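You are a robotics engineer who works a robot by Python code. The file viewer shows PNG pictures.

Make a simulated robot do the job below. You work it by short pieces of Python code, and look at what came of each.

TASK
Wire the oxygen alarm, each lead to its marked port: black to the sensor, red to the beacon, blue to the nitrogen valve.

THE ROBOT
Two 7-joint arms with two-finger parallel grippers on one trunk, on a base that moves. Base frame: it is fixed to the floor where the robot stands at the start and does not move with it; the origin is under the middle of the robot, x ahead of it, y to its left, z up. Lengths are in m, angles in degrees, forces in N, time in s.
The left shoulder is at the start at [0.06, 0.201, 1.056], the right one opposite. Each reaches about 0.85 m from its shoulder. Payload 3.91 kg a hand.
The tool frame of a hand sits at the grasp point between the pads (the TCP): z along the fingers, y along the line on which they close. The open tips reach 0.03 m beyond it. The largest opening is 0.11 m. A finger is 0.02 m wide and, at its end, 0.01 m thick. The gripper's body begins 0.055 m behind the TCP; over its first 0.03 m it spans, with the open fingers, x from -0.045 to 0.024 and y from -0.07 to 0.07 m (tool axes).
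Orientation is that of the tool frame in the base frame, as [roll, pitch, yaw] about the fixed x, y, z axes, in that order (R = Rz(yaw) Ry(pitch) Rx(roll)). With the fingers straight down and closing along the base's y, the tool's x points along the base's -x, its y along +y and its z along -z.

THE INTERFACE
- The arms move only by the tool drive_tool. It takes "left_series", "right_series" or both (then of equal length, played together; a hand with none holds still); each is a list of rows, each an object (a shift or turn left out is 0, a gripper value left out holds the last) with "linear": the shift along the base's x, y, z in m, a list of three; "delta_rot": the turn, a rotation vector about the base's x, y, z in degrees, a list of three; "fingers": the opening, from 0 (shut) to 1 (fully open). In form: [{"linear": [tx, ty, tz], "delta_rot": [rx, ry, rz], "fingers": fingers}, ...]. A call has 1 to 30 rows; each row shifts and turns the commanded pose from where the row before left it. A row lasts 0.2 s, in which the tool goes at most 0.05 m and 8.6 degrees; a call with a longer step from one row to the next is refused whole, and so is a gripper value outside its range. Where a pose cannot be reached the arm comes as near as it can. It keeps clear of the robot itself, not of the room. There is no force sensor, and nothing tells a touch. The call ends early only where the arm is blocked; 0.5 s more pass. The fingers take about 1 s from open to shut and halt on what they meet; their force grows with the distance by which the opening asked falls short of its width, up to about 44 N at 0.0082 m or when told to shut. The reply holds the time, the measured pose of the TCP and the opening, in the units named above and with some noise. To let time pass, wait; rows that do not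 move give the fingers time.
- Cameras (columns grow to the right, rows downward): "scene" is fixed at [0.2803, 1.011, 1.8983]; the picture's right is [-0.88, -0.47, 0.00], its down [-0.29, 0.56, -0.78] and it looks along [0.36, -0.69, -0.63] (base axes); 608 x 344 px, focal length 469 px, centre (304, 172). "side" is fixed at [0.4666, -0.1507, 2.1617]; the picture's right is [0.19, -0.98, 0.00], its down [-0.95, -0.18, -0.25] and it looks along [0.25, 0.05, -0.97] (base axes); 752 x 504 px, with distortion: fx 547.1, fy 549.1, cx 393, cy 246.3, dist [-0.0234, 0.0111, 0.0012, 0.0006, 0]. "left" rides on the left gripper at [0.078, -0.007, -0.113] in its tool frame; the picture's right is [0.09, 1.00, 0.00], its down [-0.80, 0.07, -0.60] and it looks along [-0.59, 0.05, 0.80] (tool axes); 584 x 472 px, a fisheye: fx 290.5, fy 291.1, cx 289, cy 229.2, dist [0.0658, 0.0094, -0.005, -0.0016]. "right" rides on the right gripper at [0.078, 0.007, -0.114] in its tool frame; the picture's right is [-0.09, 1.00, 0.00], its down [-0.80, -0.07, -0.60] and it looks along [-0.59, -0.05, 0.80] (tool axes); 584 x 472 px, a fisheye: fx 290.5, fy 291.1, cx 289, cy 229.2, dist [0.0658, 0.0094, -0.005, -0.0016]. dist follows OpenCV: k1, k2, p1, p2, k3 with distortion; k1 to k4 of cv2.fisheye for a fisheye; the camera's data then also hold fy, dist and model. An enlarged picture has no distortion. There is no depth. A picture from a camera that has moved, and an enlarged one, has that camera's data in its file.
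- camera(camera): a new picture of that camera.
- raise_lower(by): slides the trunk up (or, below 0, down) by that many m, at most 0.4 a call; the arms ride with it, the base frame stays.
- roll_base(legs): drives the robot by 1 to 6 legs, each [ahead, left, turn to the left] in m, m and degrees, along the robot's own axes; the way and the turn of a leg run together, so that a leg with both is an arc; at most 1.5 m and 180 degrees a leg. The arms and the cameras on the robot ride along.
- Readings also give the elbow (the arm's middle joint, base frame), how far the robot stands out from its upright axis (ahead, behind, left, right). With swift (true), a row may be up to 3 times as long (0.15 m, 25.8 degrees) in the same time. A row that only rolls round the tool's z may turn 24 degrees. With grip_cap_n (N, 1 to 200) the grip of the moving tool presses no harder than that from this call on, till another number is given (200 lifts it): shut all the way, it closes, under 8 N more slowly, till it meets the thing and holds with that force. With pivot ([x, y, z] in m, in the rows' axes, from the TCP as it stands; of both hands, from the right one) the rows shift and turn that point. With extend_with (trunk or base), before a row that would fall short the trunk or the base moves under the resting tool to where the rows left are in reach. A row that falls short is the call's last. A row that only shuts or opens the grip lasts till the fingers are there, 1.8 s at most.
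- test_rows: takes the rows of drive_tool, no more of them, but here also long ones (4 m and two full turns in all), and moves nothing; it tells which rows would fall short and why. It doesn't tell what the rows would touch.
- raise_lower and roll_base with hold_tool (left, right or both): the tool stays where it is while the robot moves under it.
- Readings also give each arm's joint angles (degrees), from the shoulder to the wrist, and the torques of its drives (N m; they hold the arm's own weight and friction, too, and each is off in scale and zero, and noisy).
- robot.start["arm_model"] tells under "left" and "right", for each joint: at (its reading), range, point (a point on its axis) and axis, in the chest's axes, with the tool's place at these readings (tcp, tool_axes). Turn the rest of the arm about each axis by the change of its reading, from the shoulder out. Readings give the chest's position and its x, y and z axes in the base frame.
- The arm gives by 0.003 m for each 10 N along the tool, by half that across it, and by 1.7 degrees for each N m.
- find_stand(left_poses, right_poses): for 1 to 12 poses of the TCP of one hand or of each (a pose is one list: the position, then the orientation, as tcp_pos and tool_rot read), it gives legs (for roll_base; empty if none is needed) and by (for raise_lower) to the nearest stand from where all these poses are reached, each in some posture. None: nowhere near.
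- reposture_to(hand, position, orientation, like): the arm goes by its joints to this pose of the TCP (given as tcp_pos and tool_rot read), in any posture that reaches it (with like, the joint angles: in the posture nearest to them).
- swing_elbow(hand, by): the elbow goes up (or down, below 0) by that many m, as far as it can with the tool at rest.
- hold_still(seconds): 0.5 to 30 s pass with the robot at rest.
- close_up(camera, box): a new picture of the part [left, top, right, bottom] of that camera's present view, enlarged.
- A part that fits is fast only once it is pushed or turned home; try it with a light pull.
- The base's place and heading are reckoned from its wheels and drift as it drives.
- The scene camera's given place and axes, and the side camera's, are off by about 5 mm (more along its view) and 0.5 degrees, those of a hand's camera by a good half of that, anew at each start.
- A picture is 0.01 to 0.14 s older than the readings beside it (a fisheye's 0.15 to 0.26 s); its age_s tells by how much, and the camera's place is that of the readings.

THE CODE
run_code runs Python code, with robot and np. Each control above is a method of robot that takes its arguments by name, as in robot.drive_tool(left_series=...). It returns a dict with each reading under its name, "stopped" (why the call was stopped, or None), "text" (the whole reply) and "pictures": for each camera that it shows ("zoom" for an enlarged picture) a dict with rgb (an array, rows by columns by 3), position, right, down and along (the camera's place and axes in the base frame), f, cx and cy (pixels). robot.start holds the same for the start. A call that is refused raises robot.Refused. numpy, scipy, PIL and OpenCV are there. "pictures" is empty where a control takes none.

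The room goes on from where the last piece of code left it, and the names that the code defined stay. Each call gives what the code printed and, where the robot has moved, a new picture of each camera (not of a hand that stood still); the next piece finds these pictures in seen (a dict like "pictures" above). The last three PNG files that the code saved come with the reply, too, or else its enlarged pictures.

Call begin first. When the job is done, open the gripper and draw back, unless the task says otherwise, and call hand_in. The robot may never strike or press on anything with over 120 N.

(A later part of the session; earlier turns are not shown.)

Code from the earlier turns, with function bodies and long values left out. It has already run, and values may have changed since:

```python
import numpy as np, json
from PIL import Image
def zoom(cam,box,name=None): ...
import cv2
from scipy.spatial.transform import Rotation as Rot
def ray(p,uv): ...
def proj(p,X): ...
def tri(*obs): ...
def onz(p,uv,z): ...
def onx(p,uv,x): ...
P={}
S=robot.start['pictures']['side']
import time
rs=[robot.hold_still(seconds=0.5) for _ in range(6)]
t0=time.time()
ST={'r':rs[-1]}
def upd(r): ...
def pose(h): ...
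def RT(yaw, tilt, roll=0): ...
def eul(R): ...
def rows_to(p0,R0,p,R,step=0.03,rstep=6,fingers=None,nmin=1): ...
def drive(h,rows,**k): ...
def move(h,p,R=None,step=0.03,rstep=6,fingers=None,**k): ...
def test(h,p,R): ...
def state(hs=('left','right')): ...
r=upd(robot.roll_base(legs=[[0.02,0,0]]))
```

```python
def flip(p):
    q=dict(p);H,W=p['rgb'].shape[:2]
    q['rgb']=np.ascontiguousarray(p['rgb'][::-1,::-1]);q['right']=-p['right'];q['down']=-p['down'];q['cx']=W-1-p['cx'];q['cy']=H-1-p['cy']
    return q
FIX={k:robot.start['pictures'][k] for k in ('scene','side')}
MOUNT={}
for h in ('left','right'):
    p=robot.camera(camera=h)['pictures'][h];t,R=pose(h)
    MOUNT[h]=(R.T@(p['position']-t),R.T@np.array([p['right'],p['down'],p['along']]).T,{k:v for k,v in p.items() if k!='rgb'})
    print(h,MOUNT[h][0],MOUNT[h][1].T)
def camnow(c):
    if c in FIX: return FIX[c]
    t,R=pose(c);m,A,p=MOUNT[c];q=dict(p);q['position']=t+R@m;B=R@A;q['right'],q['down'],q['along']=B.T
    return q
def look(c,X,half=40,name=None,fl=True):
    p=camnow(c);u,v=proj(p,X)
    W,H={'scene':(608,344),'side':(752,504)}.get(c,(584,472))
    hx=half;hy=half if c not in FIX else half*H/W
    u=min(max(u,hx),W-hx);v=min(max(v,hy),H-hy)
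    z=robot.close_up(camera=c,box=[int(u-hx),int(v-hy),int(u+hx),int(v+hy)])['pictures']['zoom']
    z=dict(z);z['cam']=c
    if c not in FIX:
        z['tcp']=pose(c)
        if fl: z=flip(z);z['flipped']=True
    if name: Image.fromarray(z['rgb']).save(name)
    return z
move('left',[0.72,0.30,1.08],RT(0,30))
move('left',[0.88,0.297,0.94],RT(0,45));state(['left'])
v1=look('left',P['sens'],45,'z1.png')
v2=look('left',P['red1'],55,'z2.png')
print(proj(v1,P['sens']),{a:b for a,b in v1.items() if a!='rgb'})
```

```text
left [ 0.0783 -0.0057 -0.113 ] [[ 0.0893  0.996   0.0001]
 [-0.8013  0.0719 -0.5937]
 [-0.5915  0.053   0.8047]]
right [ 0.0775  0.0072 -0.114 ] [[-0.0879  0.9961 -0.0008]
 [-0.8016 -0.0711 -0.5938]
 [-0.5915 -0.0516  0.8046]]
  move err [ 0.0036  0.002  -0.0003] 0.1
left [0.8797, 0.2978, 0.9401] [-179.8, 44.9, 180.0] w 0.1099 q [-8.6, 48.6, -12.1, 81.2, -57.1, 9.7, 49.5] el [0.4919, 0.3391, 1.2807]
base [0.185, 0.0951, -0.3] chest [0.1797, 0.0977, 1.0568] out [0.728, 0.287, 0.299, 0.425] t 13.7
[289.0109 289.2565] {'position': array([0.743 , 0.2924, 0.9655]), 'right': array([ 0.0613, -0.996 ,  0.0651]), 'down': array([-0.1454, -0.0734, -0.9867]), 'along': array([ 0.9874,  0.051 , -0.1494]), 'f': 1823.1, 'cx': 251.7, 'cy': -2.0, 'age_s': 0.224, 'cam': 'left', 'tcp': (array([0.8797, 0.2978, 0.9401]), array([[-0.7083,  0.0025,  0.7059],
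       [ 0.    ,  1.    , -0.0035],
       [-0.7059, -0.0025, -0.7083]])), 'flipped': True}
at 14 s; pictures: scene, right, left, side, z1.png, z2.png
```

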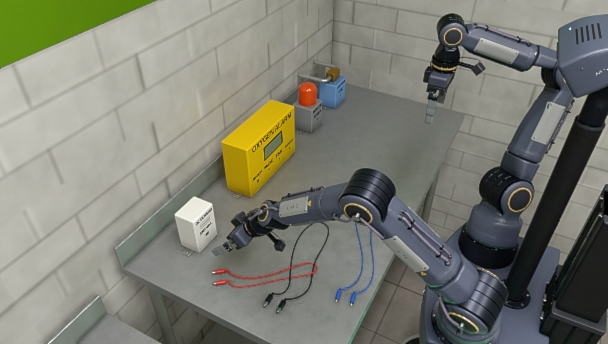

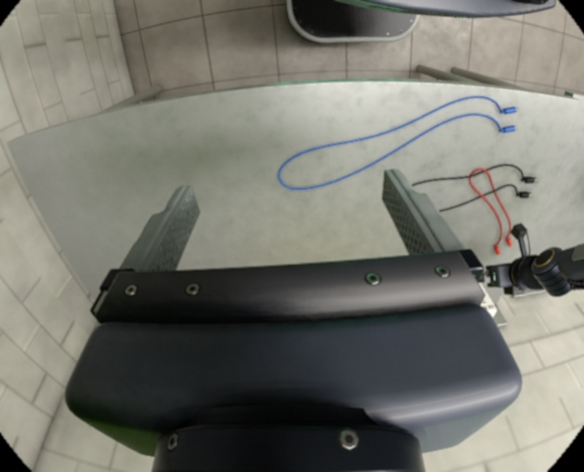

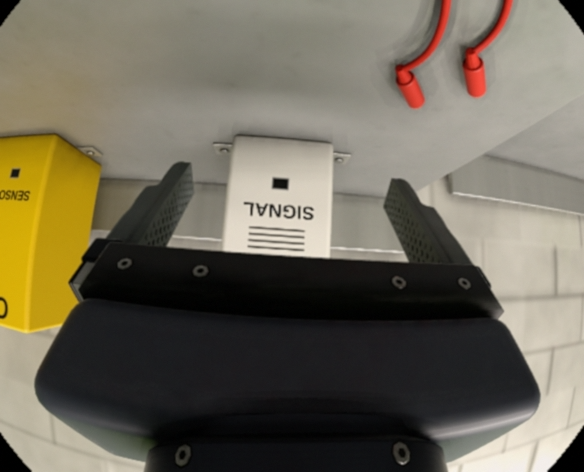

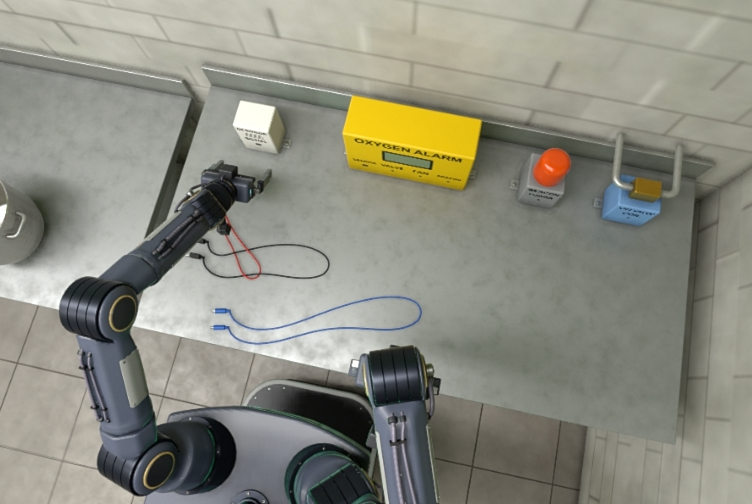

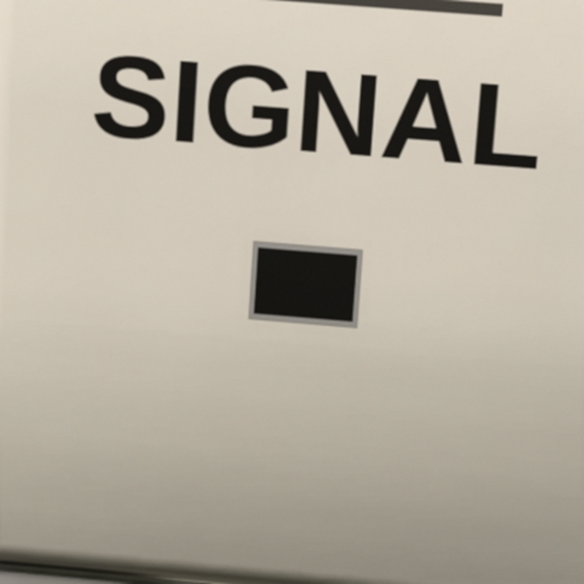

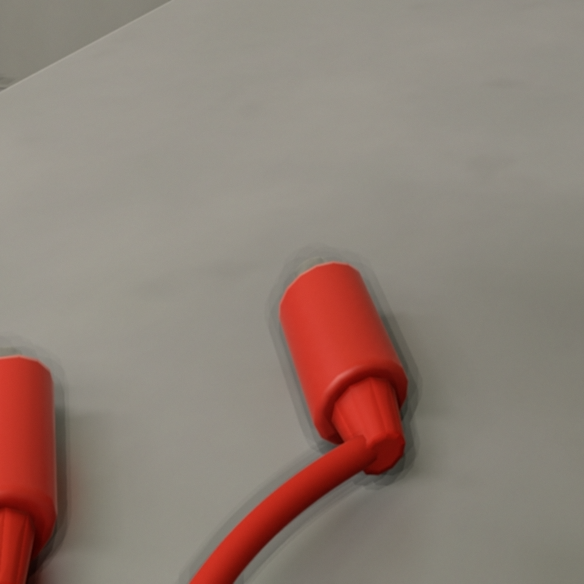

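```python
from scipy import ndimage as ndi
def blob(z,X=None,uv=None,dark=0.4,maxd=150):
    g=z['rgb'].astype(float)[...,:2].mean(2);g=ndi.gaussian_filter(g,1.0)
    if uv is None: uv=proj(z,X)
    bg=np.median(g[max(0,int(uv[1])-120):int(uv[1])+120,max(0,int(uv[0])-120):int(uv[0])+120])
    lab,n=ndi.label(g<bg*dark);best=None
    for i,s in enumerate(ndi.find_objects(lab),1):
        m=lab==i;a=m.sum()
        if a<40: continue
        ys,xs=np.nonzero(m)
        if xs.min()==0 or ys.min()==0 or xs.max()==g.shape[1]-1 or ys.max()==g.shape[0]-1: continue
        hull=cv2.contourArea(cv2.convexHull(np.c_[xs,ys].astype(np.int32)))
        if a/max(hull,1)<0.93: continue
        ev=np.linalg.eigvalsh(np.cov(xs,ys))
        if ev[1]/ev[0]>9: continue
        c=np.array([xs.mean(),ys.mean()]);d=np.linalg.norm(c-uv)
        if d<maxd and (best is None or d<best[0]): best=(d,c,a)
    return None if best is None else (best[1],best[2])
def visible(h,X):
    u,v=proj(camnow(h),X)
    return 50<u<534 and 45<v<235
def viewpose(h,X,yaw,tilt,roll,dist,side=0):
    R=RT(yaw,tilt,roll);m=MOUNT[h][0];d=np.array([-0.54,-m[1]/0.2+side,0.84]);d/=np.linalg.norm(d)
    return np.array(X)-R@(m+dist*d),R
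print(pose('left')[1].T@(v1['position']-pose('left')[0]))
VL=[(0,35,0,0.23),(0,22,0,0.31),(30,35,0,0.28),(25,38,-20,0.30),(0,35,-25,0.28),(0,35,0,0.35),(-25,38,20,0.30),(-35,35,0,0.28),(0,35,25,0.28)]
for a in VL:
    p,R=viewpose('left',P['sens'],*a);print(a,p,'cam',p+R@MOUNT['left'][0],test('left',p,R))
print(blob(v1,P['sens']))
```

```text
[ 0.0789 -0.0058 -0.1145]
(0, 35, 0, 0.23) [0.9013 0.2963 0.9283] cam [0.7724 0.2906 0.976 ] every row is in reach
(0, 22, 0, 0.31) [0.8471 0.294  0.9923] cam [0.7322 0.2883 1.0678] every row is in reach
(30, 35, 0, 0.28) [0.8737 0.2301 0.9472] cam [0.7649 0.1607 0.9949] every row is in reach
(25, 38, -20, 0.3) [0.8403 0.2485 0.9444] cam [0.7177 0.2009 0.9847] every row is in reach
(0, 35, -25, 0.28) [0.8551 0.3197 0.9427] cam [0.7262 0.3347 0.9883] every row is in reach
(0, 35, 0, 0.35) [0.7903 0.2929 0.9737] cam [0.6614 0.2871 1.0214] every row is in reach
(-25, 38, 20, 0.3) [0.838  0.3409 0.9424] cam [0.7109 0.3788 0.9789] every row is in reach
(-35, 35, 0, 0.28) [0.8773 0.3699 0.9472] cam [0.7684 0.4392 0.9949] every row is in reach
(0, 35, 25, 0.28) [0.8551 0.2704 0.9408] cam [0.7262 0.2451 0.9816] every row is in reach
(array([304.9531, 284.0713]), np.int64(6482))
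at 14 s; pictures: scene, side
```

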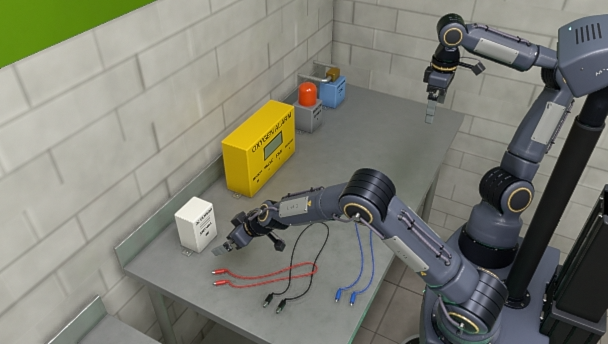

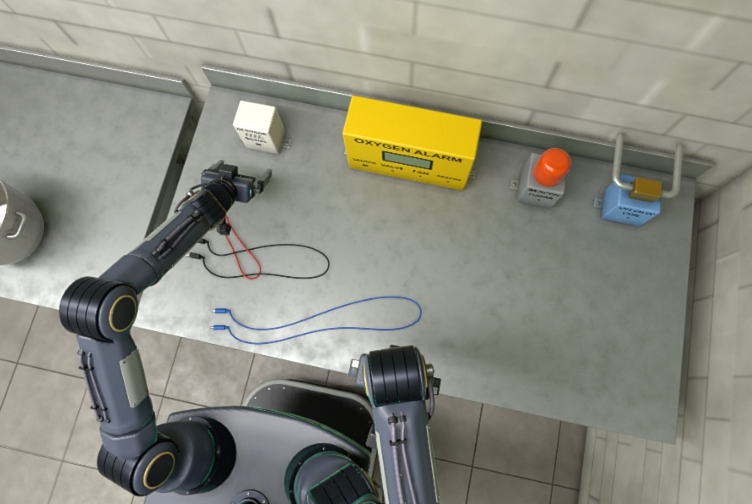

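```python
def settle(s=0.7): return upd(robot.hold_still(seconds=s))
def strip(z): return {k:v for k,v in z.items() if k!='rgb'}
OBS={'left':[],'right':[]}
def record(h,names,half=45):
    out=[]
    for n in names:
        if not visible(h,P[n]): continue
        z=look(h,P[n],half);b=blob(z,P[n],maxd=90)
        t,R=z['tcp']
        if b is None: print('  no blob',n);continue
        OBS[h].append((n,z,b[0]));out.append(z)
        print('  ',n,b[0],b[1],'mount',R.T@(z['position']-t))
    return out
settle();state(['left']);record('left',['sens','aS'])
for a in VL:
    p,R=viewpose('left',P['sens'],*a)
    move('left',p,R);t0=pose('left')[0];settle();print(a,'settled by',pose('left')[0]-t0,'err',p-pose('left')[0])
    record('left',['sens','aS'])
def sheet(zs,name,cols=4,size=290,marks=None):
    n=len(zs);rows=(n+cols-1)//cols;im=np.zeros((rows*size,cols*size,3),np.uint8)
    for i,z in enumerate(zs):
        a=z['rgb'].copy()
        if marks is not None: cv2.drawMarker(a,tuple(int(round(x)) for x in marks[i]),(255,0,0),cv2.MARKER_CROSS,30,2)
        im[i//cols*size:(i//cols+1)*size,i%cols*size:(i%cols+1)*size]=cv2.resize(a,(size,size),interpolation=cv2.INTER_AREA)
    Image.fromarray(im).save(name)
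sheet([o[1] for o in OBS['left']],'z1.png',5,240,[o[2] for o in OBS['left']])
```

```text
left [0.8796, 0.298, 0.9403] [-179.8, 44.9, 180.0] w 0.1099 q [-8.6, 48.6, -12.1, 81.3, -57.1, 9.7, 49.5] el [0.4919, 0.3391, 1.2807]
base [0.185, 0.0951, -0.3] chest [0.1797, 0.0977, 1.0568] out [0.728, 0.287, 0.3, 0.425] t 14.4
   sens [300.4928 278.6562] 6463 mount [ 0.079  -0.0059 -0.1144]
  move err [ 0.001  -0.0009 -0.0017] 0.38
(0, 35, 0, 0.23) settled by [ 0.0001 -0.0002  0.0001] err [ 0.0009 -0.0007 -0.0018]
   sens [298.4677 286.8807] 7554 mount [ 0.0777 -0.0066 -0.1142]
  move err [-0.0021 -0.0001 -0.0006] 0.32
(0, 22, 0, 0.31) settled by [ 0.0002  0.     -0.0001] err [-0.0023 -0.0001 -0.0005]
   sens [297.2217 294.9194] 3599 mount [ 0.0794 -0.0047 -0.1134]
   aS [280.3238 267.4176] 1183 mount [ 0.0794 -0.0047 -0.1134]
(30, 35, 0, 0.28) settled by [-0.0002  0.0001  0.0001] err [0.0015 0.     0.001 ]
   sens [270.9108 283.7591] 4284 mount [ 0.0788 -0.0056 -0.1129]
  move err [ 0.0016 -0.0016 -0.0011] 0.2
(25, 38, -20, 0.3) settled by [ 0.0002 -0.0002 -0.0003] err [ 0.0014 -0.0014 -0.0008]
   sens [280.0727 290.5221] 4181 mount [ 0.0786 -0.0072 -0.1119]
(0, 35, -25, 0.28) settled by [ 0.     -0.0003  0.    ] err [-0.0014  0.0002  0.0006]
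   sens [316.3851 308.5061] 5092 mount [ 0.0778 -0.0059 -0.113 ]
   aS [285.1552 263.3485] 1102 mount [ 0.0778 -0.0059 -0.113 ]
(0, 35, 0, 0.35) settled by [ 0.0002 -0.0003  0.    ] err [ 0.0001 -0.      0.0004]
   sens [295.4674 288.0576] 3158 mount [ 0.0772 -0.0068 -0.1132]
   aS [283.1758 265.3277] 1297 mount [ 0.0772 -0.0068 -0.1132]
(-25, 38, 20, 0.3) settled by [-0.0001 -0.0002  0.0003] err [-0.0011 -0.0003 -0.0013]
   sens [294.4408 258.2213] 4229 mount [ 0.0795 -0.0064 -0.1123]
(-35, 35, 0, 0.28) settled by [ 0.0001 -0.0003  0.    ] err [ 0.0005  0.0009 -0.0005]
   sens [324.7231 276.892 ] 4073 mount [ 0.0805 -0.0063 -0.1129]
  move err [-0.0005 -0.0025 -0.0002] 0.26
(0, 35, 25, 0.28) settled by [ 0.      0.     -0.0002] err [-0.0005 -0.0025 -0.    ]
   sens [272.1027 274.7862] 5085 mount [ 0.0774 -0.0068 -0.1147]
at 33 s; pictures: scene, left, side, z1.png
```

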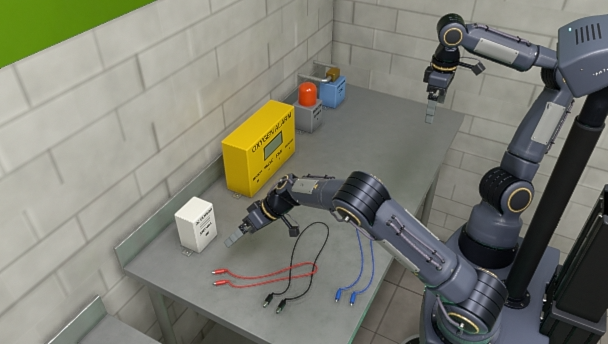

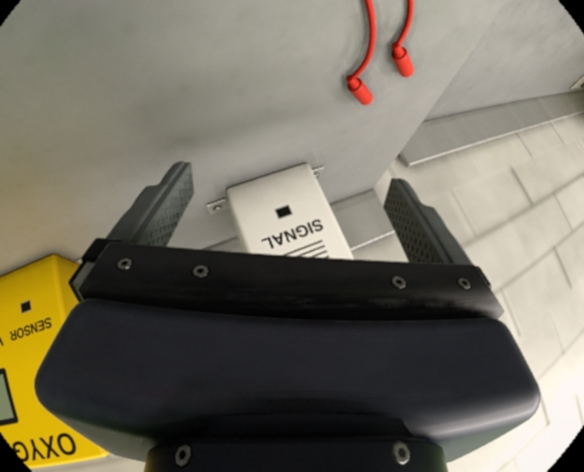

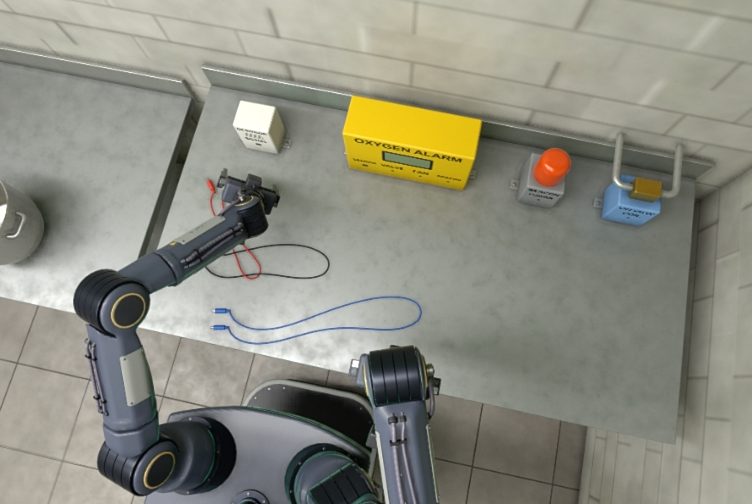

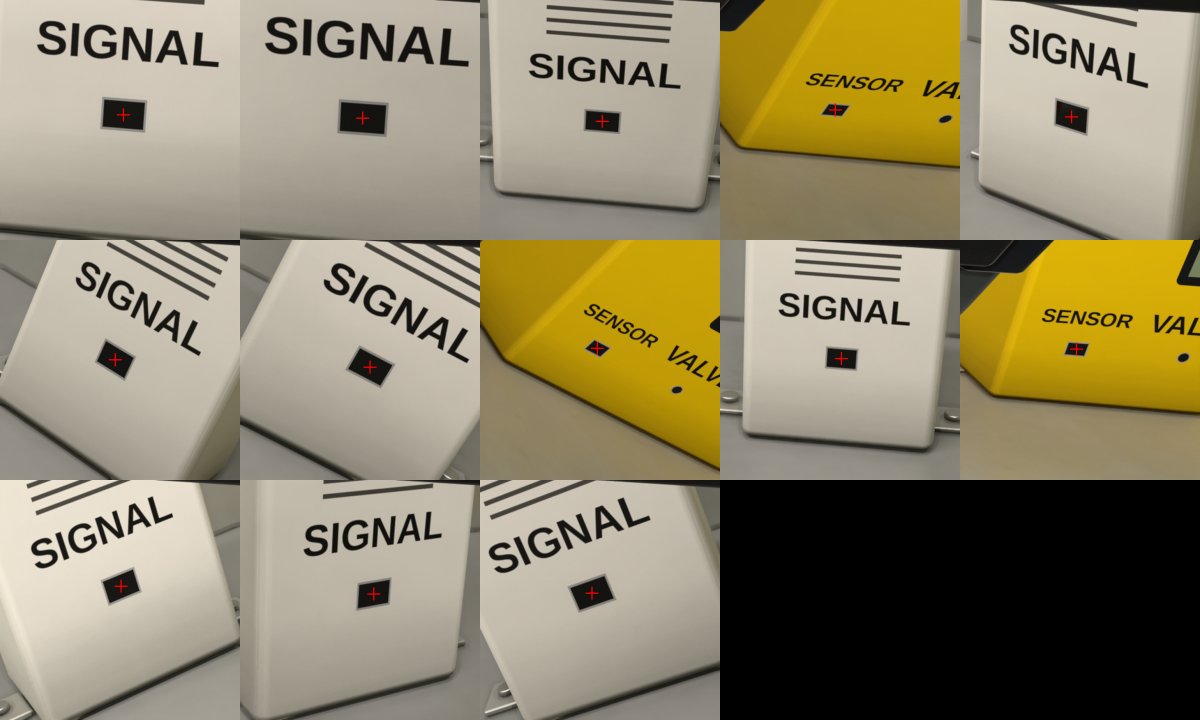

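```python
from scipy.optimize import least_squares
def axes(z):
    A=np.array([z['right'],z['down'],z['along']]).T
    U,_,Vt=np.linalg.svd(A);return U@Vt
def corr(z,c,src='cam',h=None):
    # c: shift (3) and turn (3) in the unflipped camera's axes
    F=np.diag([-1,-1,1.]) if z.get('flipped') else np.eye(3)
    if src=='cam': o=np.array(z['position']);A=axes(z)@F
    else:
        t,R=z['tcp'];m,B,_=MOUNT[z['cam']];o=t+R@m;A=R@B
    q=dict(z);q['position']=o+A@c[:3];A=A@Rot.from_rotvec(c[3:6]).as_matrix()@F
    q['right'],q['down'],q['along']=A.T;return q
def fitmount(h,src,obs=None,prior=True):
    obs=obs or OBS[h];names=sorted({o[0] for o in obs})
    def res(x,rep=False):
        out=[]
        for n,z,uv in obs:
            X=x[6+3*names.index(n):9+3*names.index(n)];q=corr(z,x[:6],src);o,d=ray(q,uv)
            e=(X-o)-d*((X-o)@d);out+=list(e*1000)
            if rep: print('   ',n,e*1000)
        if prior: out+=list(x[:3]/0.003*0.3)+list(x[3:6]/0.005*0.3)
        return np.array(out)
    x0=np.r_[np.zeros(6),np.concatenate([P[n] for n in names])]
    s=least_squares(res,x0,x_scale=0.001)
    print(src,'shift mm',s.x[:3]*1000,'turn deg',np.degrees(s.x[3:6]),'rms',np.sqrt((res(s.x,True)[:3*len(obs)]**2).sum()/len(obs)))
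    pts={n:s.x[6+3*i:9+3*i] for i,n in enumerate(names)};print(pts)
    return s.x[:6],pts
fitmount('left','cam');fitmount('left','tcp')
for n,z,uv in OBS['left']:
    t,R=z['tcp'];A=axes(z)@np.diag([-1,-1,1.]);print(Rot.from_matrix(R.T@A@MOUNT['left'][1].T).as_rotvec(degrees=True))
```

```text
sens [ 0.0675 -0.2175  0.2054]
    sens [-0.1991  0.2575 -0.4568]
    sens [ 0.0009 -0.9315 -0.0308]
    aS [-0.0962 -0.289   0.3129]
    sens [-0.1233  0.0612 -0.1773]
    sens [-0.1029  0.328   0.0371]
    sens [ 0.0783 -0.1545  0.2642]
    aS [ 0.0423 -0.0382  0.2331]
    sens [-0.2017  0.5647 -0.4524]
    aS [ 0.0539  0.3273 -0.5461]
    sens [ 0.0238 -0.1962  0.2625]
    sens [0.8098 0.2431 1.3255]
    sens [-0.3532  0.0452 -0.9774]
cam shift mm [-3.0137  3.9512 -1.1634] turn deg [ 0.1873  0.1202 -0.0835] rms 0.7032697157257948
{'aS': array([0.9755, 0.0159, 0.8964]), 'sens': array([0.9774, 0.2922, 0.8957])}
    sens [0.1639 0.1945 0.5274]
    sens [ 0.1511 -0.2462  0.3532]
    sens [-0.4764  0.4047 -0.6503]
    aS [-0.1937 -0.2149  0.0665]
    sens [-0.631   0.5337 -0.6352]
    sens [ 0.3869 -0.799   0.2909]
    sens [0.0921 0.1835 0.1621]
    aS [-0.0717  0.0611 -0.3876]
    sens [0.2824 0.0658 0.6923]
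    aS [0.2654 0.1537 0.3211]
    sens [-0.2952 -0.2439 -0.6823]
    sens [ 0.2326  0.3859 -0.0646]
    sens [ 0.0935 -0.4791  0.0064]
tcp shift mm [-2.9158  2.4456  4.4865] turn deg [-0.1663 -0.1186  0.2004] rms 0.6479405160675464
{'aS': array([0.9775, 0.0177, 0.8944]), 'sens': array([0.9774, 0.292 , 0.8961])}
[-0.0606 -0.191  -0.0037]
[-0.0736  0.0836  0.1412]
[ 0.0359 -0.0808  0.0866]
[ 0.0359 -0.0808  0.0866]
[-0.0548 -0.032   0.1626]
[-0.0233 -0.2163  0.137 ]
[-0.0647  0.0057  0.0146]
[-0.0647  0.0057  0.0146]
[-0.0075 -0.129   0.1071]
[-0.0075 -0.129   0.1071]
[ 0.0392 -0.1471  0.1752]
[-0.0027 -0.1223  0.0948]
[-0.1006  0.0674  0.0861]
at 33 s; pictures: none, as the robot has not moved
```

```python
NOM={}
for h,sg in (('left',-1),('right',1)):
    NOM[h]=(np.array([0.0785,sg*0.0065,-0.1134]),None)
# mean mount from samples
def meanmount(h):
    ms=[];As=[]
    for n,z,uv in OBS[h]:
        t,R=z['tcp'];ms.append(R.T@(z['position']-t));As.append(R.T@axes(z)@np.diag([-1,-1,1.]))
    MOUNT[h]=(np.mean(ms,0),Rot.from_matrix(np.array(As)).mean().as_matrix(),MOUNT[h][2]);print(MOUNT[h][0])
meanmount('left')
def corr(z,c,src='avg',h=None):
    F=np.diag([-1,-1,1.]) if z.get('flipped') else np.eye(3)
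    o1=np.array(z['position']);A1=axes(z)@F
    t,R=z['tcp'];m,B,_=MOUNT[z['cam']];o2=t+R@m;A2=R@B
    if src=='cam': o,A=o1,A1
    elif src=='tcp': o,A=o2,A2
    elif src=='tool': o,A=m,B
    else:
        o=(o1+o2)/2;U,_,Vt=np.linalg.svd(A1+A2);A=U@Vt
    q=dict(z);q['position']=o+A@c[:3];A=A@Rot.from_rotvec(c[3:6]).as_matrix()@F
    q['right'],q['down'],q['along']=A.T;return q
CAL={}
CAL['left'],pts=fitmount('left','avg')
t,R=pose('left')
f1=look('left',t+R@np.array([0,0.055,0.03]),45,'z1.png');f2=look('left',t+R@np.array([0,-0.055,0.03]),45,'z2.png')
for f,y in ((f1,0.055),(f2,-0.055)):
    q=corr(f,CAL['left'],'tool');print(proj(q,[0.01,y,0.03]),proj(q,[-0.01,y,0.03]))
move('left',[0.75,0.36,0.98],RT(0,35))
move('left',[0.69,0.395,0.90],RT(0,25));settle()
b1=look('left',(P['blk1']+P['blk1b'])/2+[-0.007,-0.005,0.007],60,'z3.png');state(['left'])
```

```text
[ 0.0785 -0.0061 -0.1133]
    sens [ 0.1181 -0.0214  0.3743]
    sens [-0.0206  0.0079 -0.0489]
    sens [-0.2408 -0.2649 -0.3421]
    aS [-0.1321 -0.2384  0.1867]
    sens [-0.3815  0.2996 -0.4096]
    sens [ 0.1411 -0.2355  0.1596]
    sens [0.0852 0.0158 0.2133]
    aS [-0.0188  0.0068 -0.0704]
    sens [0.0395 0.3147 0.1138]
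    aS [ 0.1509  0.2317 -0.1162]
    sens [-0.1354 -0.2187 -0.2081]
    sens [0.5222 0.3169 0.6331]
    sens [-0.1279 -0.2143 -0.4855]
avg shift mm [-2.7708  3.1892  1.8096] turn deg [0.0429 0.019  0.0488] rms 0.43491532230897395
{'aS': array([0.9764, 0.0168, 0.8952]), 'sens': array([0.9774, 0.2921, 0.8959])}
[243.0941 407.1262] [303.3493 226.4343]
[260.0935 403.7958] [236.8179 214.5407]
  move err [0.0004 0.0004 0.0022] 0.35
left [0.6893, 0.3937, 0.9013] [-179.9, 25.0, -179.9] w 0.1099 q [24.2, 29.5, 15.1, 109.7, -60.8, 22.4, 36.4] el [0.3918, 0.4663, 1.3101]
base [0.185, 0.0951, -0.3] chest [0.182, 0.0977, 1.0563] out [0.531, 0.287, 0.438, 0.424] t 36.5
at 36 s; pictures: scene, left, side, z1.png, z2.png, z3.png
```

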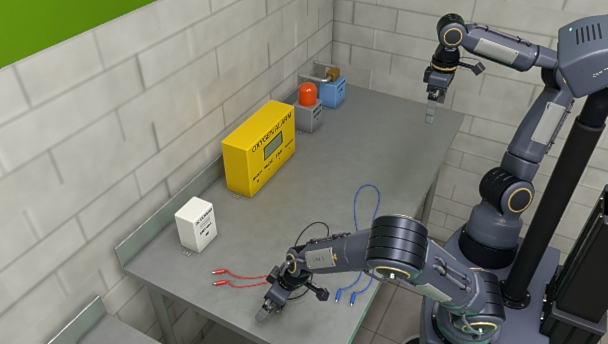

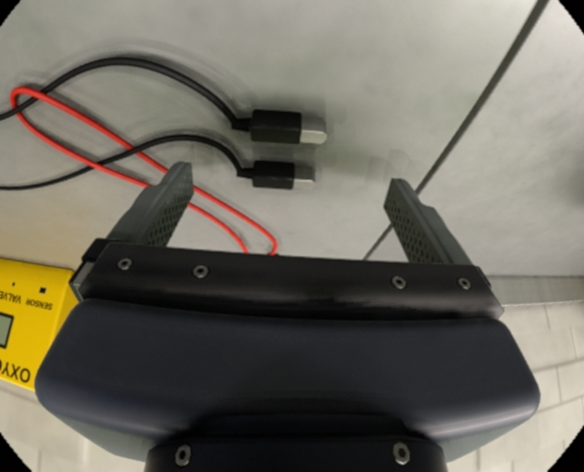

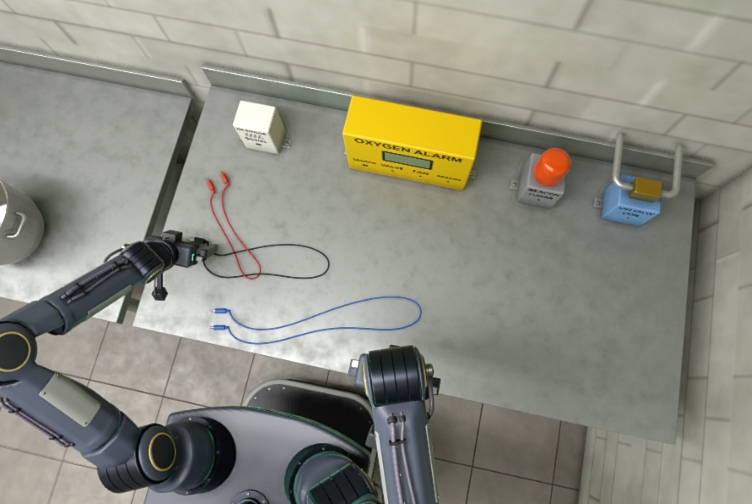

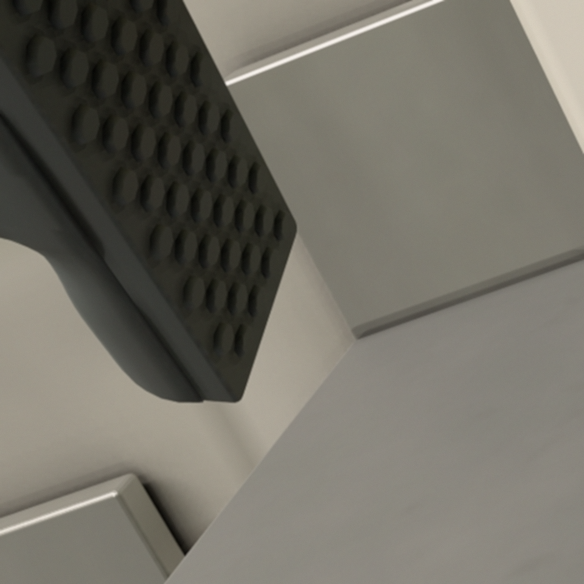

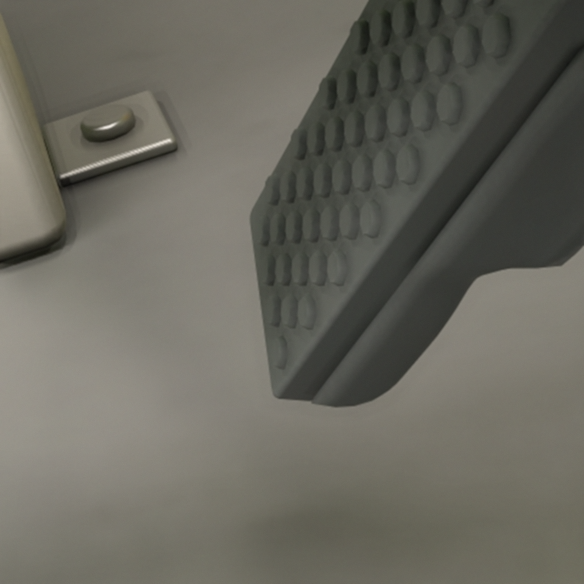

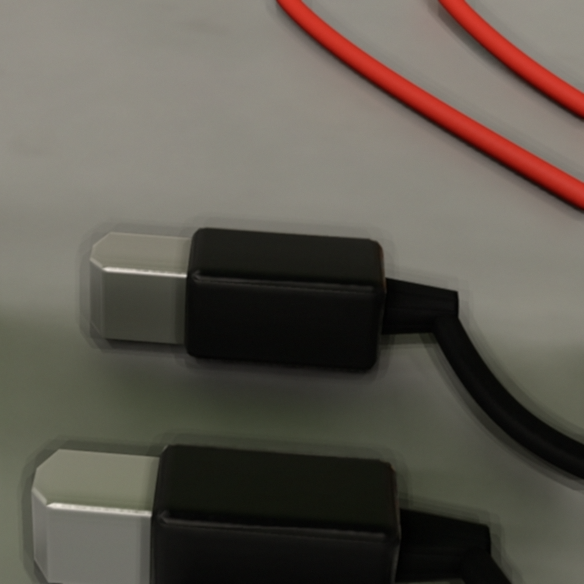

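```python
def C(z,src='avg'): return corr(z,CAL[z['cam']],src) if z['cam'] in CAL else z
print('pot',onz(S,(42,230),0.86),onz(S,(8,200),1.0),onz(S,(8,200),1.05))
X=np.array([0.712,0.39,0.862])
move('left',[0.69,0.395,0.95],RT(0,25))
p,R=viewpose('left',X,-45,25,0,0.21);print(p,test('left',p,R))
move('left',p,R);settle()
b2=look('left',X,50,'z1.png')
move('left',[0.74,0.39,0.95],RT(0,0))
move('left',[0.755,0.39,0.915],RT(0,-10));settle()
b3=look('left',X,50,'z2.png');state(['left'])
print(camnow('left')['position'])
```

```text
pot [0.6732 0.7835 0.86  ] [0.7034 0.7847 1.    ] [0.6932 0.7444 1.05  ]
  move err [ 0.0012 -0.0013  0.0011] 0.1
[0.6704 0.4311 0.9046] every row is in reach
  move err [-0.0014  0.0013 -0.0013] 0.26
  move err [-0.0008 -0.0026  0.0017] 0.54
left [0.7557, 0.3926, 0.9136] [-179.9, -10.4, 180.0] w 0.1099 q [19.2, 53.9, 25.3, 60.5, -40.5, 82.5, 10.8] el [0.4951, 0.451, 1.215]
base [0.185, 0.0951, -0.3] chest [0.1814, 0.0982, 1.0557] out [0.661, 0.287, 0.43, 0.424] t 45.0
[0.6989 0.3867 1.0392]
at 45 s; pictures: scene, left, side, z1.png, z2.png
```

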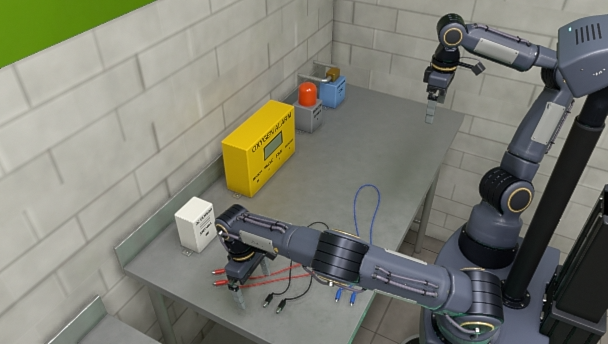

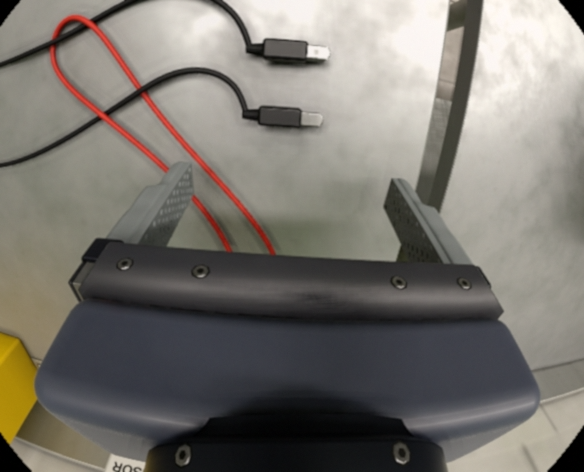

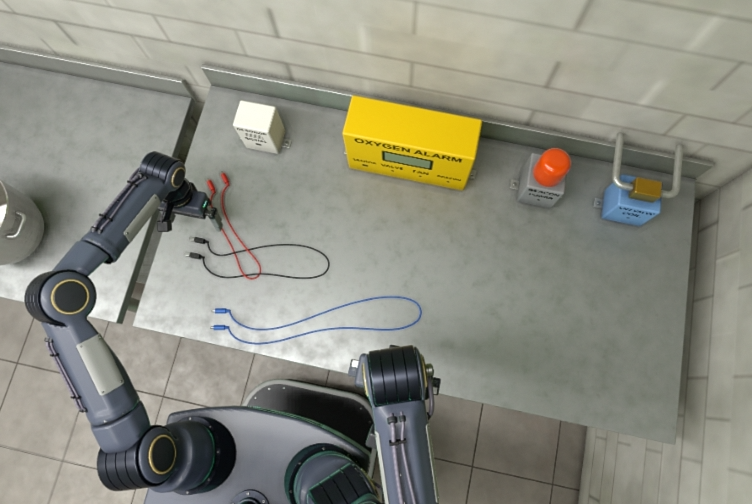

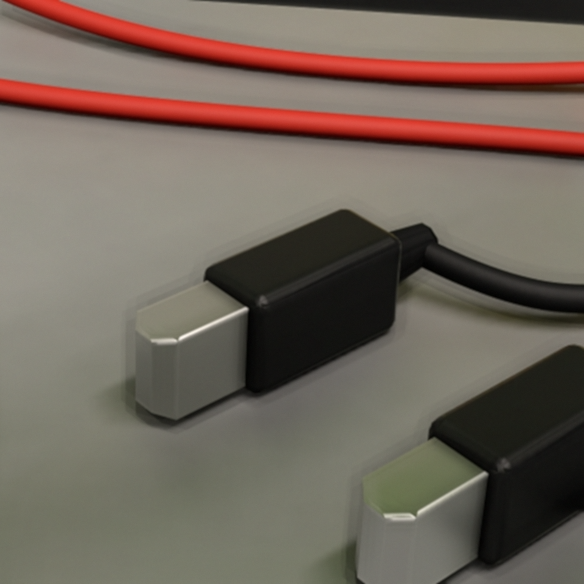

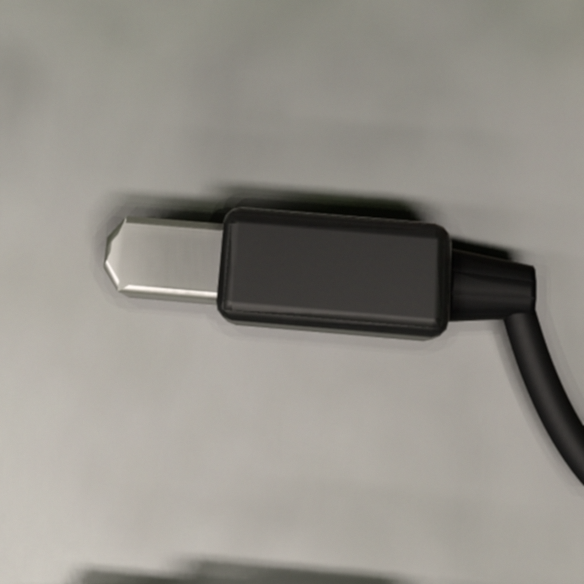

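```python
B1,B2,B3=C(b1),C(b2),C(b3)
for n,o in dict(tip_tn=[(B1,(103,268)),(B2,(178,339)),(B3,(119,290))],tip_tf=[(B1,(109,234)),(B2,(136,312)),(B3,(126,218))],tip_bn=[(B1,(103,340)),(B2,(176,420))],
 root_tn=[(B1,(187,275)),(B2,(247,308)),(B3,(217,295))],root_tf=[(B1,(190,238)),(B2,(207,281)),(B3,(222,224))],root_bn=[(B1,(185,343)),(B2,(246,388))],
 body_tnf=[(B1,(194,275)),(B2,(261,300)),(B3,(224,315))],body_tnr=[(B1,(379,287)),(B2,(395,246)),(B3,(441,326))],body_tff=[(B1,(197,230)),(B2,(209,270)),(B3,(230,213))],body_bnf=[(B1,(190,357)),(B2,(257,394))],body_bnr=[(B1,(373,370)),(B2,(391,331))]).items():
    X,e=tri(*o);print(n,X,e)
```

```text
tip_tn [0.7117 0.4061 0.8633] [0.0002, 0.0003, 0.0004]
tip_tf [0.7194 0.4064 0.8631] [0.0003, 0.0002, 0.0002]
tip_bn [0.7114 0.406  0.8514] [0.0002, 0.0002]
root_tn [0.7121 0.3951 0.8631] [0.0003, 0.0004, 0.0005]
root_tf [0.7195 0.3954 0.8634] [0.0002, 0.0003, 0.0004]
root_bn [0.7113 0.395  0.8517] [0.0001, 0.0001]
body_tnf [0.7102 0.3941 0.8647] [0.0003, 0.0003, 0.0003]
body_tnr [0.7112 0.3704 0.8638] [0.0003, 0.0003, 0.0003]
body_tff [0.7206 0.3945 0.8641] [0.0003, 0.0005, 0.0005]
body_bnf [0.71   0.3941 0.8508] [0.0001, 0.0001]
body_bnr [0.7108 0.3697 0.8501] [0.0002, 0.0002]
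at 45 s; pictures: none, as the robot has not moved
```

```python
ZT=0.8493
X=np.array([0.885,0.365,0.855])
move('left',[0.78,0.39,0.96],RT(0,10))
p,R=viewpose('left',X,-30,25,0,0.22);print(p,test('left',p,R))
move('left',p,R);settle()
r1=look('left',X,50,'z1.png')
R=RT(39,20);p=X+np.array([0,0,0.075])+Rot.from_euler('z',39,degrees=True).apply([0.01,0,0]);print(p,test('left',p,R))
move('left',p,R,fingers=0.28);settle()
r2=look('left',X,50,'z2.png');state(['left'])
```

```text
move err [ 0.0014  0.0017 -0.0017] 0.2
[0.8267 0.3979 0.9029] every row is in reach
[0.8928 0.3713 0.93  ] every row is in reach
left [0.8927, 0.3711, 0.9299] [179.7, 19.8, -140.9] w 0.0312 q [4.0, 61.6, 9.9, 44.8, -46.2, 63.8, 53.6] el [0.5361, 0.3704, 1.1972]
base [0.185, 0.0951, -0.3] chest [0.1817, 0.0979, 1.0554] out [0.75, 0.287, 0.345, 0.425] t 53.1
at 53 s; pictures: scene, left, side, z1.png, z2.png
```

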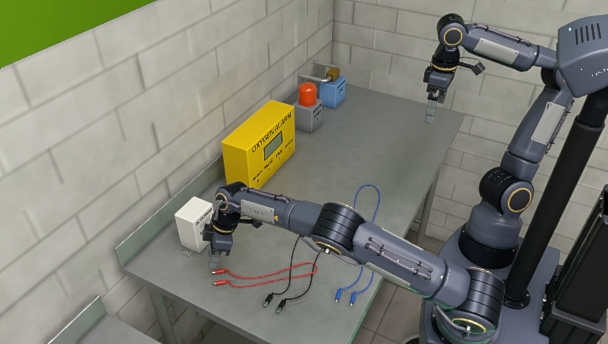

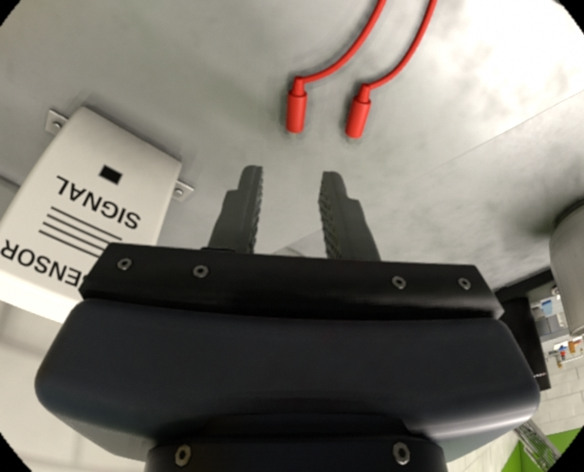

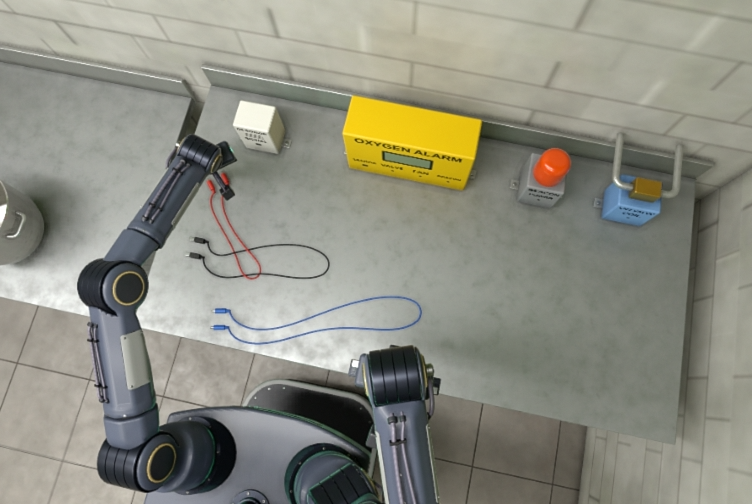

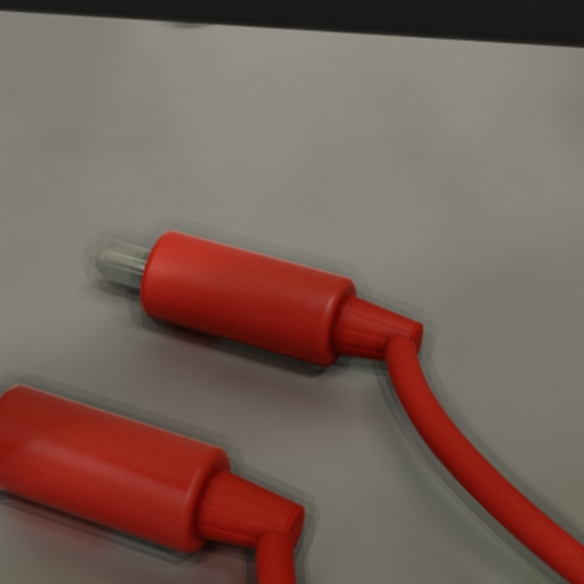

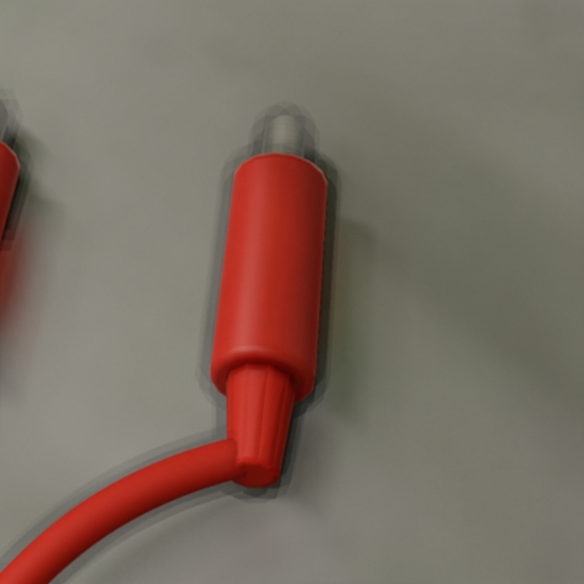

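```python
def projN(p,X):
    d=np.asarray(X)-p['position'];z=d@p['along']
    return np.c_[p['cx']+p['f']*(d@p['right'])/z,p['cy']+p['f']*(d@p['down'])/z]
def ring(x,r,n=48):
    a=np.linspace(0,2*np.pi,n,endpoint=False);return np.c_[np.full(n,x),r*np.cos(a),r*np.sin(a)]
BD=dict(R=0.006,L=0.027,r1=0.0042,r2=0.003,Lr=0.010,Lt=0.009,rt=0.00275)
def barrel(D=BD):
    # origin: middle of the body's front face, x toward the tip
    f=0.0012;R,L=D['R'],D['L']
    body=np.vstack([ring(0,R-f),ring(-0.3*f,R-0.3*f),ring(-f,R),ring(-L+f,R),ring(-L+0.3*f,R-0.3*f),ring(-L,R-f)])
    rel=np.vstack([ring(-L,D['r1']),ring(-L-D['Lr'],D['r2'])])
    tip=np.vstack([ring(0,D['rt']),ring(D['Lt']-0.0018,D['rt']),ring(D['Lt'],D['rt']-0.0016)])
    return [body,rel,tip]
def rect(x,w,h): return np.array([[x,a*w/2,b*h/2] for a in(-1,1) for b in(-1,1)])
def usb():
    # wide side along y
    f=0.0015;L=0.026
    body=np.vstack([np.vstack([rect(x,0.016-2*e,0.012-2*f+2*0),rect(x,0.016-2*f,0.012-2*e),rect(x,0.016-2*e-0.6*f,0.012-2*e-0.6*f)]) for x,e in((0,f),(-0.3*f,0.3*f),(-f,0),(-L+f,0),(-L+0.3*f,0.3*f),(-L,f))])
    rel=np.vstack([ring(-L,0.004),ring(-L-0.010,0.003)])
    tip=np.vstack([rect(0,0.012,0.008),rect(0.0112,0.012,0.008),rect(0.0135,0.0108,0.003)])
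    return [body,rel,tip]
def PR(x): return Rot.from_euler('ZYX',[x[3],x[4],x[5] if len(x)>5 else 0],degrees=True).as_matrix()
def hulls(p,x,model):
    R=PR(x);out=[]
    for m in model:
        uv=projN(p,x[:3]+m@R.T);out.append(uv[cv2.convexHull(uv.astype(np.float32),returnPoints=False)[:,0]])
    return out
def overlay(p,x,model,name=None,pts=None):
    a=p['rgb'].copy()
    for H in hulls(p,x,model): cv2.polylines(a,[np.round(H*16).astype(np.int32)],True,(0,255,0),1,cv2.LINE_AA,4)
    if pts is not None:
        for q in pts: cv2.circle(a,(int(round(q[0])),int(round(q[1]))),1,(255,255,0),-1)
    if name: Image.fromarray(a).save(name)
    return a
def cmask(rgb,col):
    a=ndi.gaussian_filter(rgb.astype(float),(1,1,0))
    if col=='red': return (a[...,0]-a[...,1:].max(2))/(a.sum(2)/3+15)>0.45
    if col=='blue': return (a[...,2]-a[...,0])/(a.sum(2)/3+15)>0.45
    return a.max(2)<50
def sdist(H,q):
    # signed distance of points to a convex polygon (positive outside)
    A=H;B=np.roll(H,-1,0);E=B-A;L=np.linalg.norm(E,axis=1);k=L>1e-9;A,E,L=A[k],E[k],L[k]
    D=q[:,None]-A[None];t=np.clip((D*E).sum(2)/L**2,0,1)
    d=np.linalg.norm(D-t[...,None]*E,axis=2).min(1)
    cr=D[...,0]*E[:,1]-D[...,1]*E[:,0];ins=(cr>0).all(1)|(cr<0).all(1)
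    return np.where(ins,-d,d)
def edgepts(p,col):
    m=cmask(p['rgb'],col).astype(np.uint8)
    m2=cv2.resize(m,None,fx=2,fy=2,interpolation=cv2.INTER_NEAREST)
    cs,_=cv2.findContours(m2,cv2.RETR_LIST,cv2.CHAIN_APPROX_NONE)
    q=(np.vstack([c[:,0] for c in cs if len(c)>80])[::6]-0.5)/2
    H,W=m.shape;return q[(q[:,0]>2)&(q[:,1]>2)&(q[:,0]<W-3)&(q[:,1]<H-3)]
def fitplug(views,x0,col,free=(0,1,3),dims=None,gates=(60,30,12,5,3),pts=None,prior=None):
    x0=np.array(x0,float);Q=pts or [edgepts(p,col) for p in views];D=dict(BD);dims=dims or []
    def unpack(v):
        x=x0.copy();x[list(free)]=v[:len(free)];d=dict(D);d.update(zip(dims,v[len(free):]));return x,(usb() if col=='black' else barrel(d)),d
    def dist(v,i,q):
        x,m,_=unpack(v);return np.min([sdist(H,q) for H in hulls(views[i],x,m[:2])],0)
    v=np.r_[x0[list(free)],[D[k] for k in dims]];sc=np.r_[[0.001 if i<3 else 1 for i in free],[0.001]*len(dims)]
    for g in gates:
        sel=[q[np.abs(dist(v,i,q))<g] for i,q in enumerate(Q)]
        v=least_squares(lambda v:np.concatenate([dist(v,i,q) for i,q in enumerate(sel)]+([prior(unpack(v)[0])] if prior else [])),v,x_scale=sc,loss='cauchy',f_scale=g/3,diff_step=None).x
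    x,m,d=unpack(v);e=np.concatenate([dist(v,i,q) for i,q in enumerate(sel)])
    print('fit',x,'n',len(e),'rms px',round(float(np.sqrt((e**2).mean())),2),{k:round(d[k],5) for k in dims})
    return x,m,d,sel
R1,R2=C(r1),C(r2)
F,e=tri((R1,(152,273)),(R2,(281,190)));print(F,e);print(tri((R1,(98,256)),(R2,(286,118))))
x,m,d,sel=fitplug([R1,R2],np.r_[F,39,0],'red',free=(0,1,2,3,4),dims=['R','L','r1','r2','Lr'],gates=(30,12,5,3))
Image.fromarray(np.hstack([overlay(R1,x,m,pts=sel[0]),overlay(R2,x,m,pts=sel[1])])).save('z1.png')
```

```text
[0.8975 0.3747 0.8548] [0.0006, 0.0006]
(array([0.9042, 0.3806, 0.8559]), [0.0004, 0.0004])
fit [ 0.8977  0.3751  0.8555 40.2699  0.0458] n 442 rms px 0.83 {'R': np.float64(0.00597), 'L': np.float64(0.02672), 'r1': np.float64(0.00403), 'r2': np.float64(0.0028), 'Lr': np.float64(0.00981)}
at 53 s; pictures: z1.png
```

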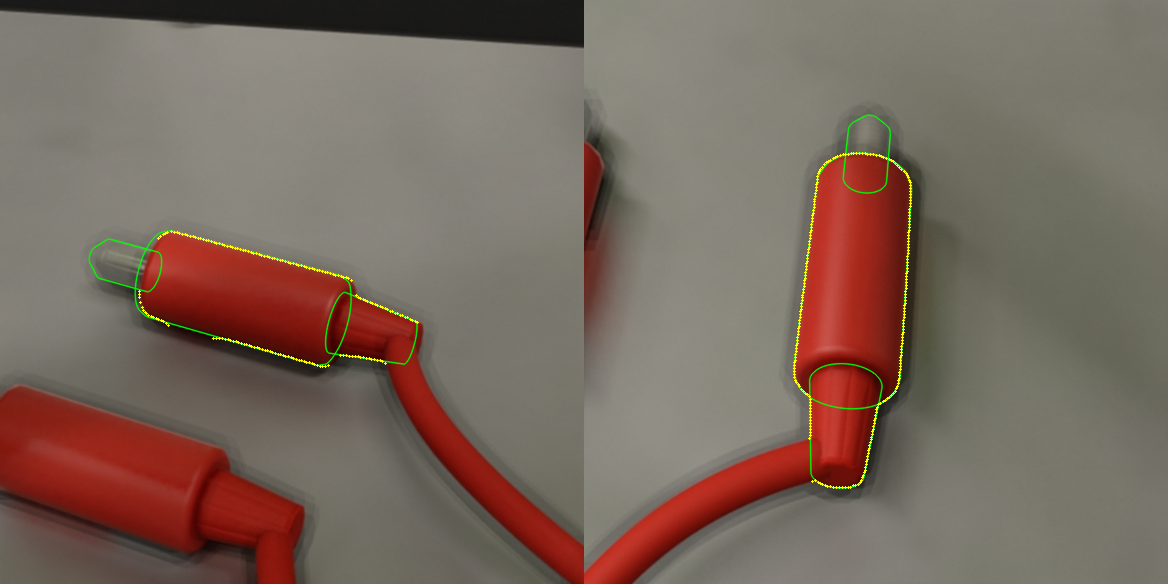

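```python
BD.update(R=0.006,L=0.0265,r1=0.004,r2=0.0028,Lr=0.0098,Lt=0.009)
ZT=0.8494
def head(yaw): return np.array([np.cos(np.radians(yaw)),np.sin(np.radians(yaw)),0])
def grasp_pose(F,yaw,tilt,gap=0.003,clear=0.0015):
    R=RT(yaw,tilt);K=np.array(F[:3])-(gap+0.02*np.cos(np.radians(tilt)))*head(yaw);K[2]=ZT+clear
    return K-R@np.array([0.01,0,0.03]),R
def grip(h,f,n=1): return drive(h,[{'fingers':f}]+[{}]*n)
def rel(h,d,n=None,rot=None,step=0.02,**k):
    d=np.array(d,float);rot=np.zeros(3) if rot is None else np.array(rot,float)
    n=n or int(max(1,np.ceil(np.linalg.norm(d)/step),np.ceil(np.linalg.norm(rot)/5)))
    return drive(h,[{'linear':(d/n).tolist(),'delta_rot':(rot/n).tolist()} for _ in range(n)],**k)
xB=x.copy()
p,R=grasp_pose(xB,40.3,20);print(p)
move('left',p+[0,0,0.02],R,step=0.015)
move('left',p,R,step=0.007);settle(0.5);state(['left'])
g1=look('left',xB[:3]-0.013*head(40),55,'z1.png')
grip('left',0);state(['left'])
g2=look('left',xB[:3]-0.013*head(40),55,'z2.png')
```

```text
[0.8804 0.3604 0.8825]
  move err [ 0.0013 -0.0002 -0.0017] 0.1
left [0.8801, 0.3597, 0.8821] [-179.9, 20.1, -140.1] w 0.0312 q [4.9, 63.2, 9.3, 51.8, -49.4, 56.8, 60.6] el [0.5391, 0.3751, 1.1929]
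base [0.185, 0.0951, -0.3] chest [0.1815, 0.0976, 1.0574] out [0.739, 0.287, 0.348, 0.425] t 56.0
left [0.8806, 0.3584, 0.8816] [-179.9, 20.0, -139.5] w 0.0107 q [4.7, 63.4, 9.2, 51.4, -49.3, 57.1, 61.1] el [0.543, 0.3724, 1.1924]
base [0.185, 0.0951, -0.3] chest [0.1814, 0.0976, 1.0574] out [0.74, 0.287, 0.346, 0.425] t 56.9
at 57 s; pictures: scene, left, side, z1.png, z2.png
```

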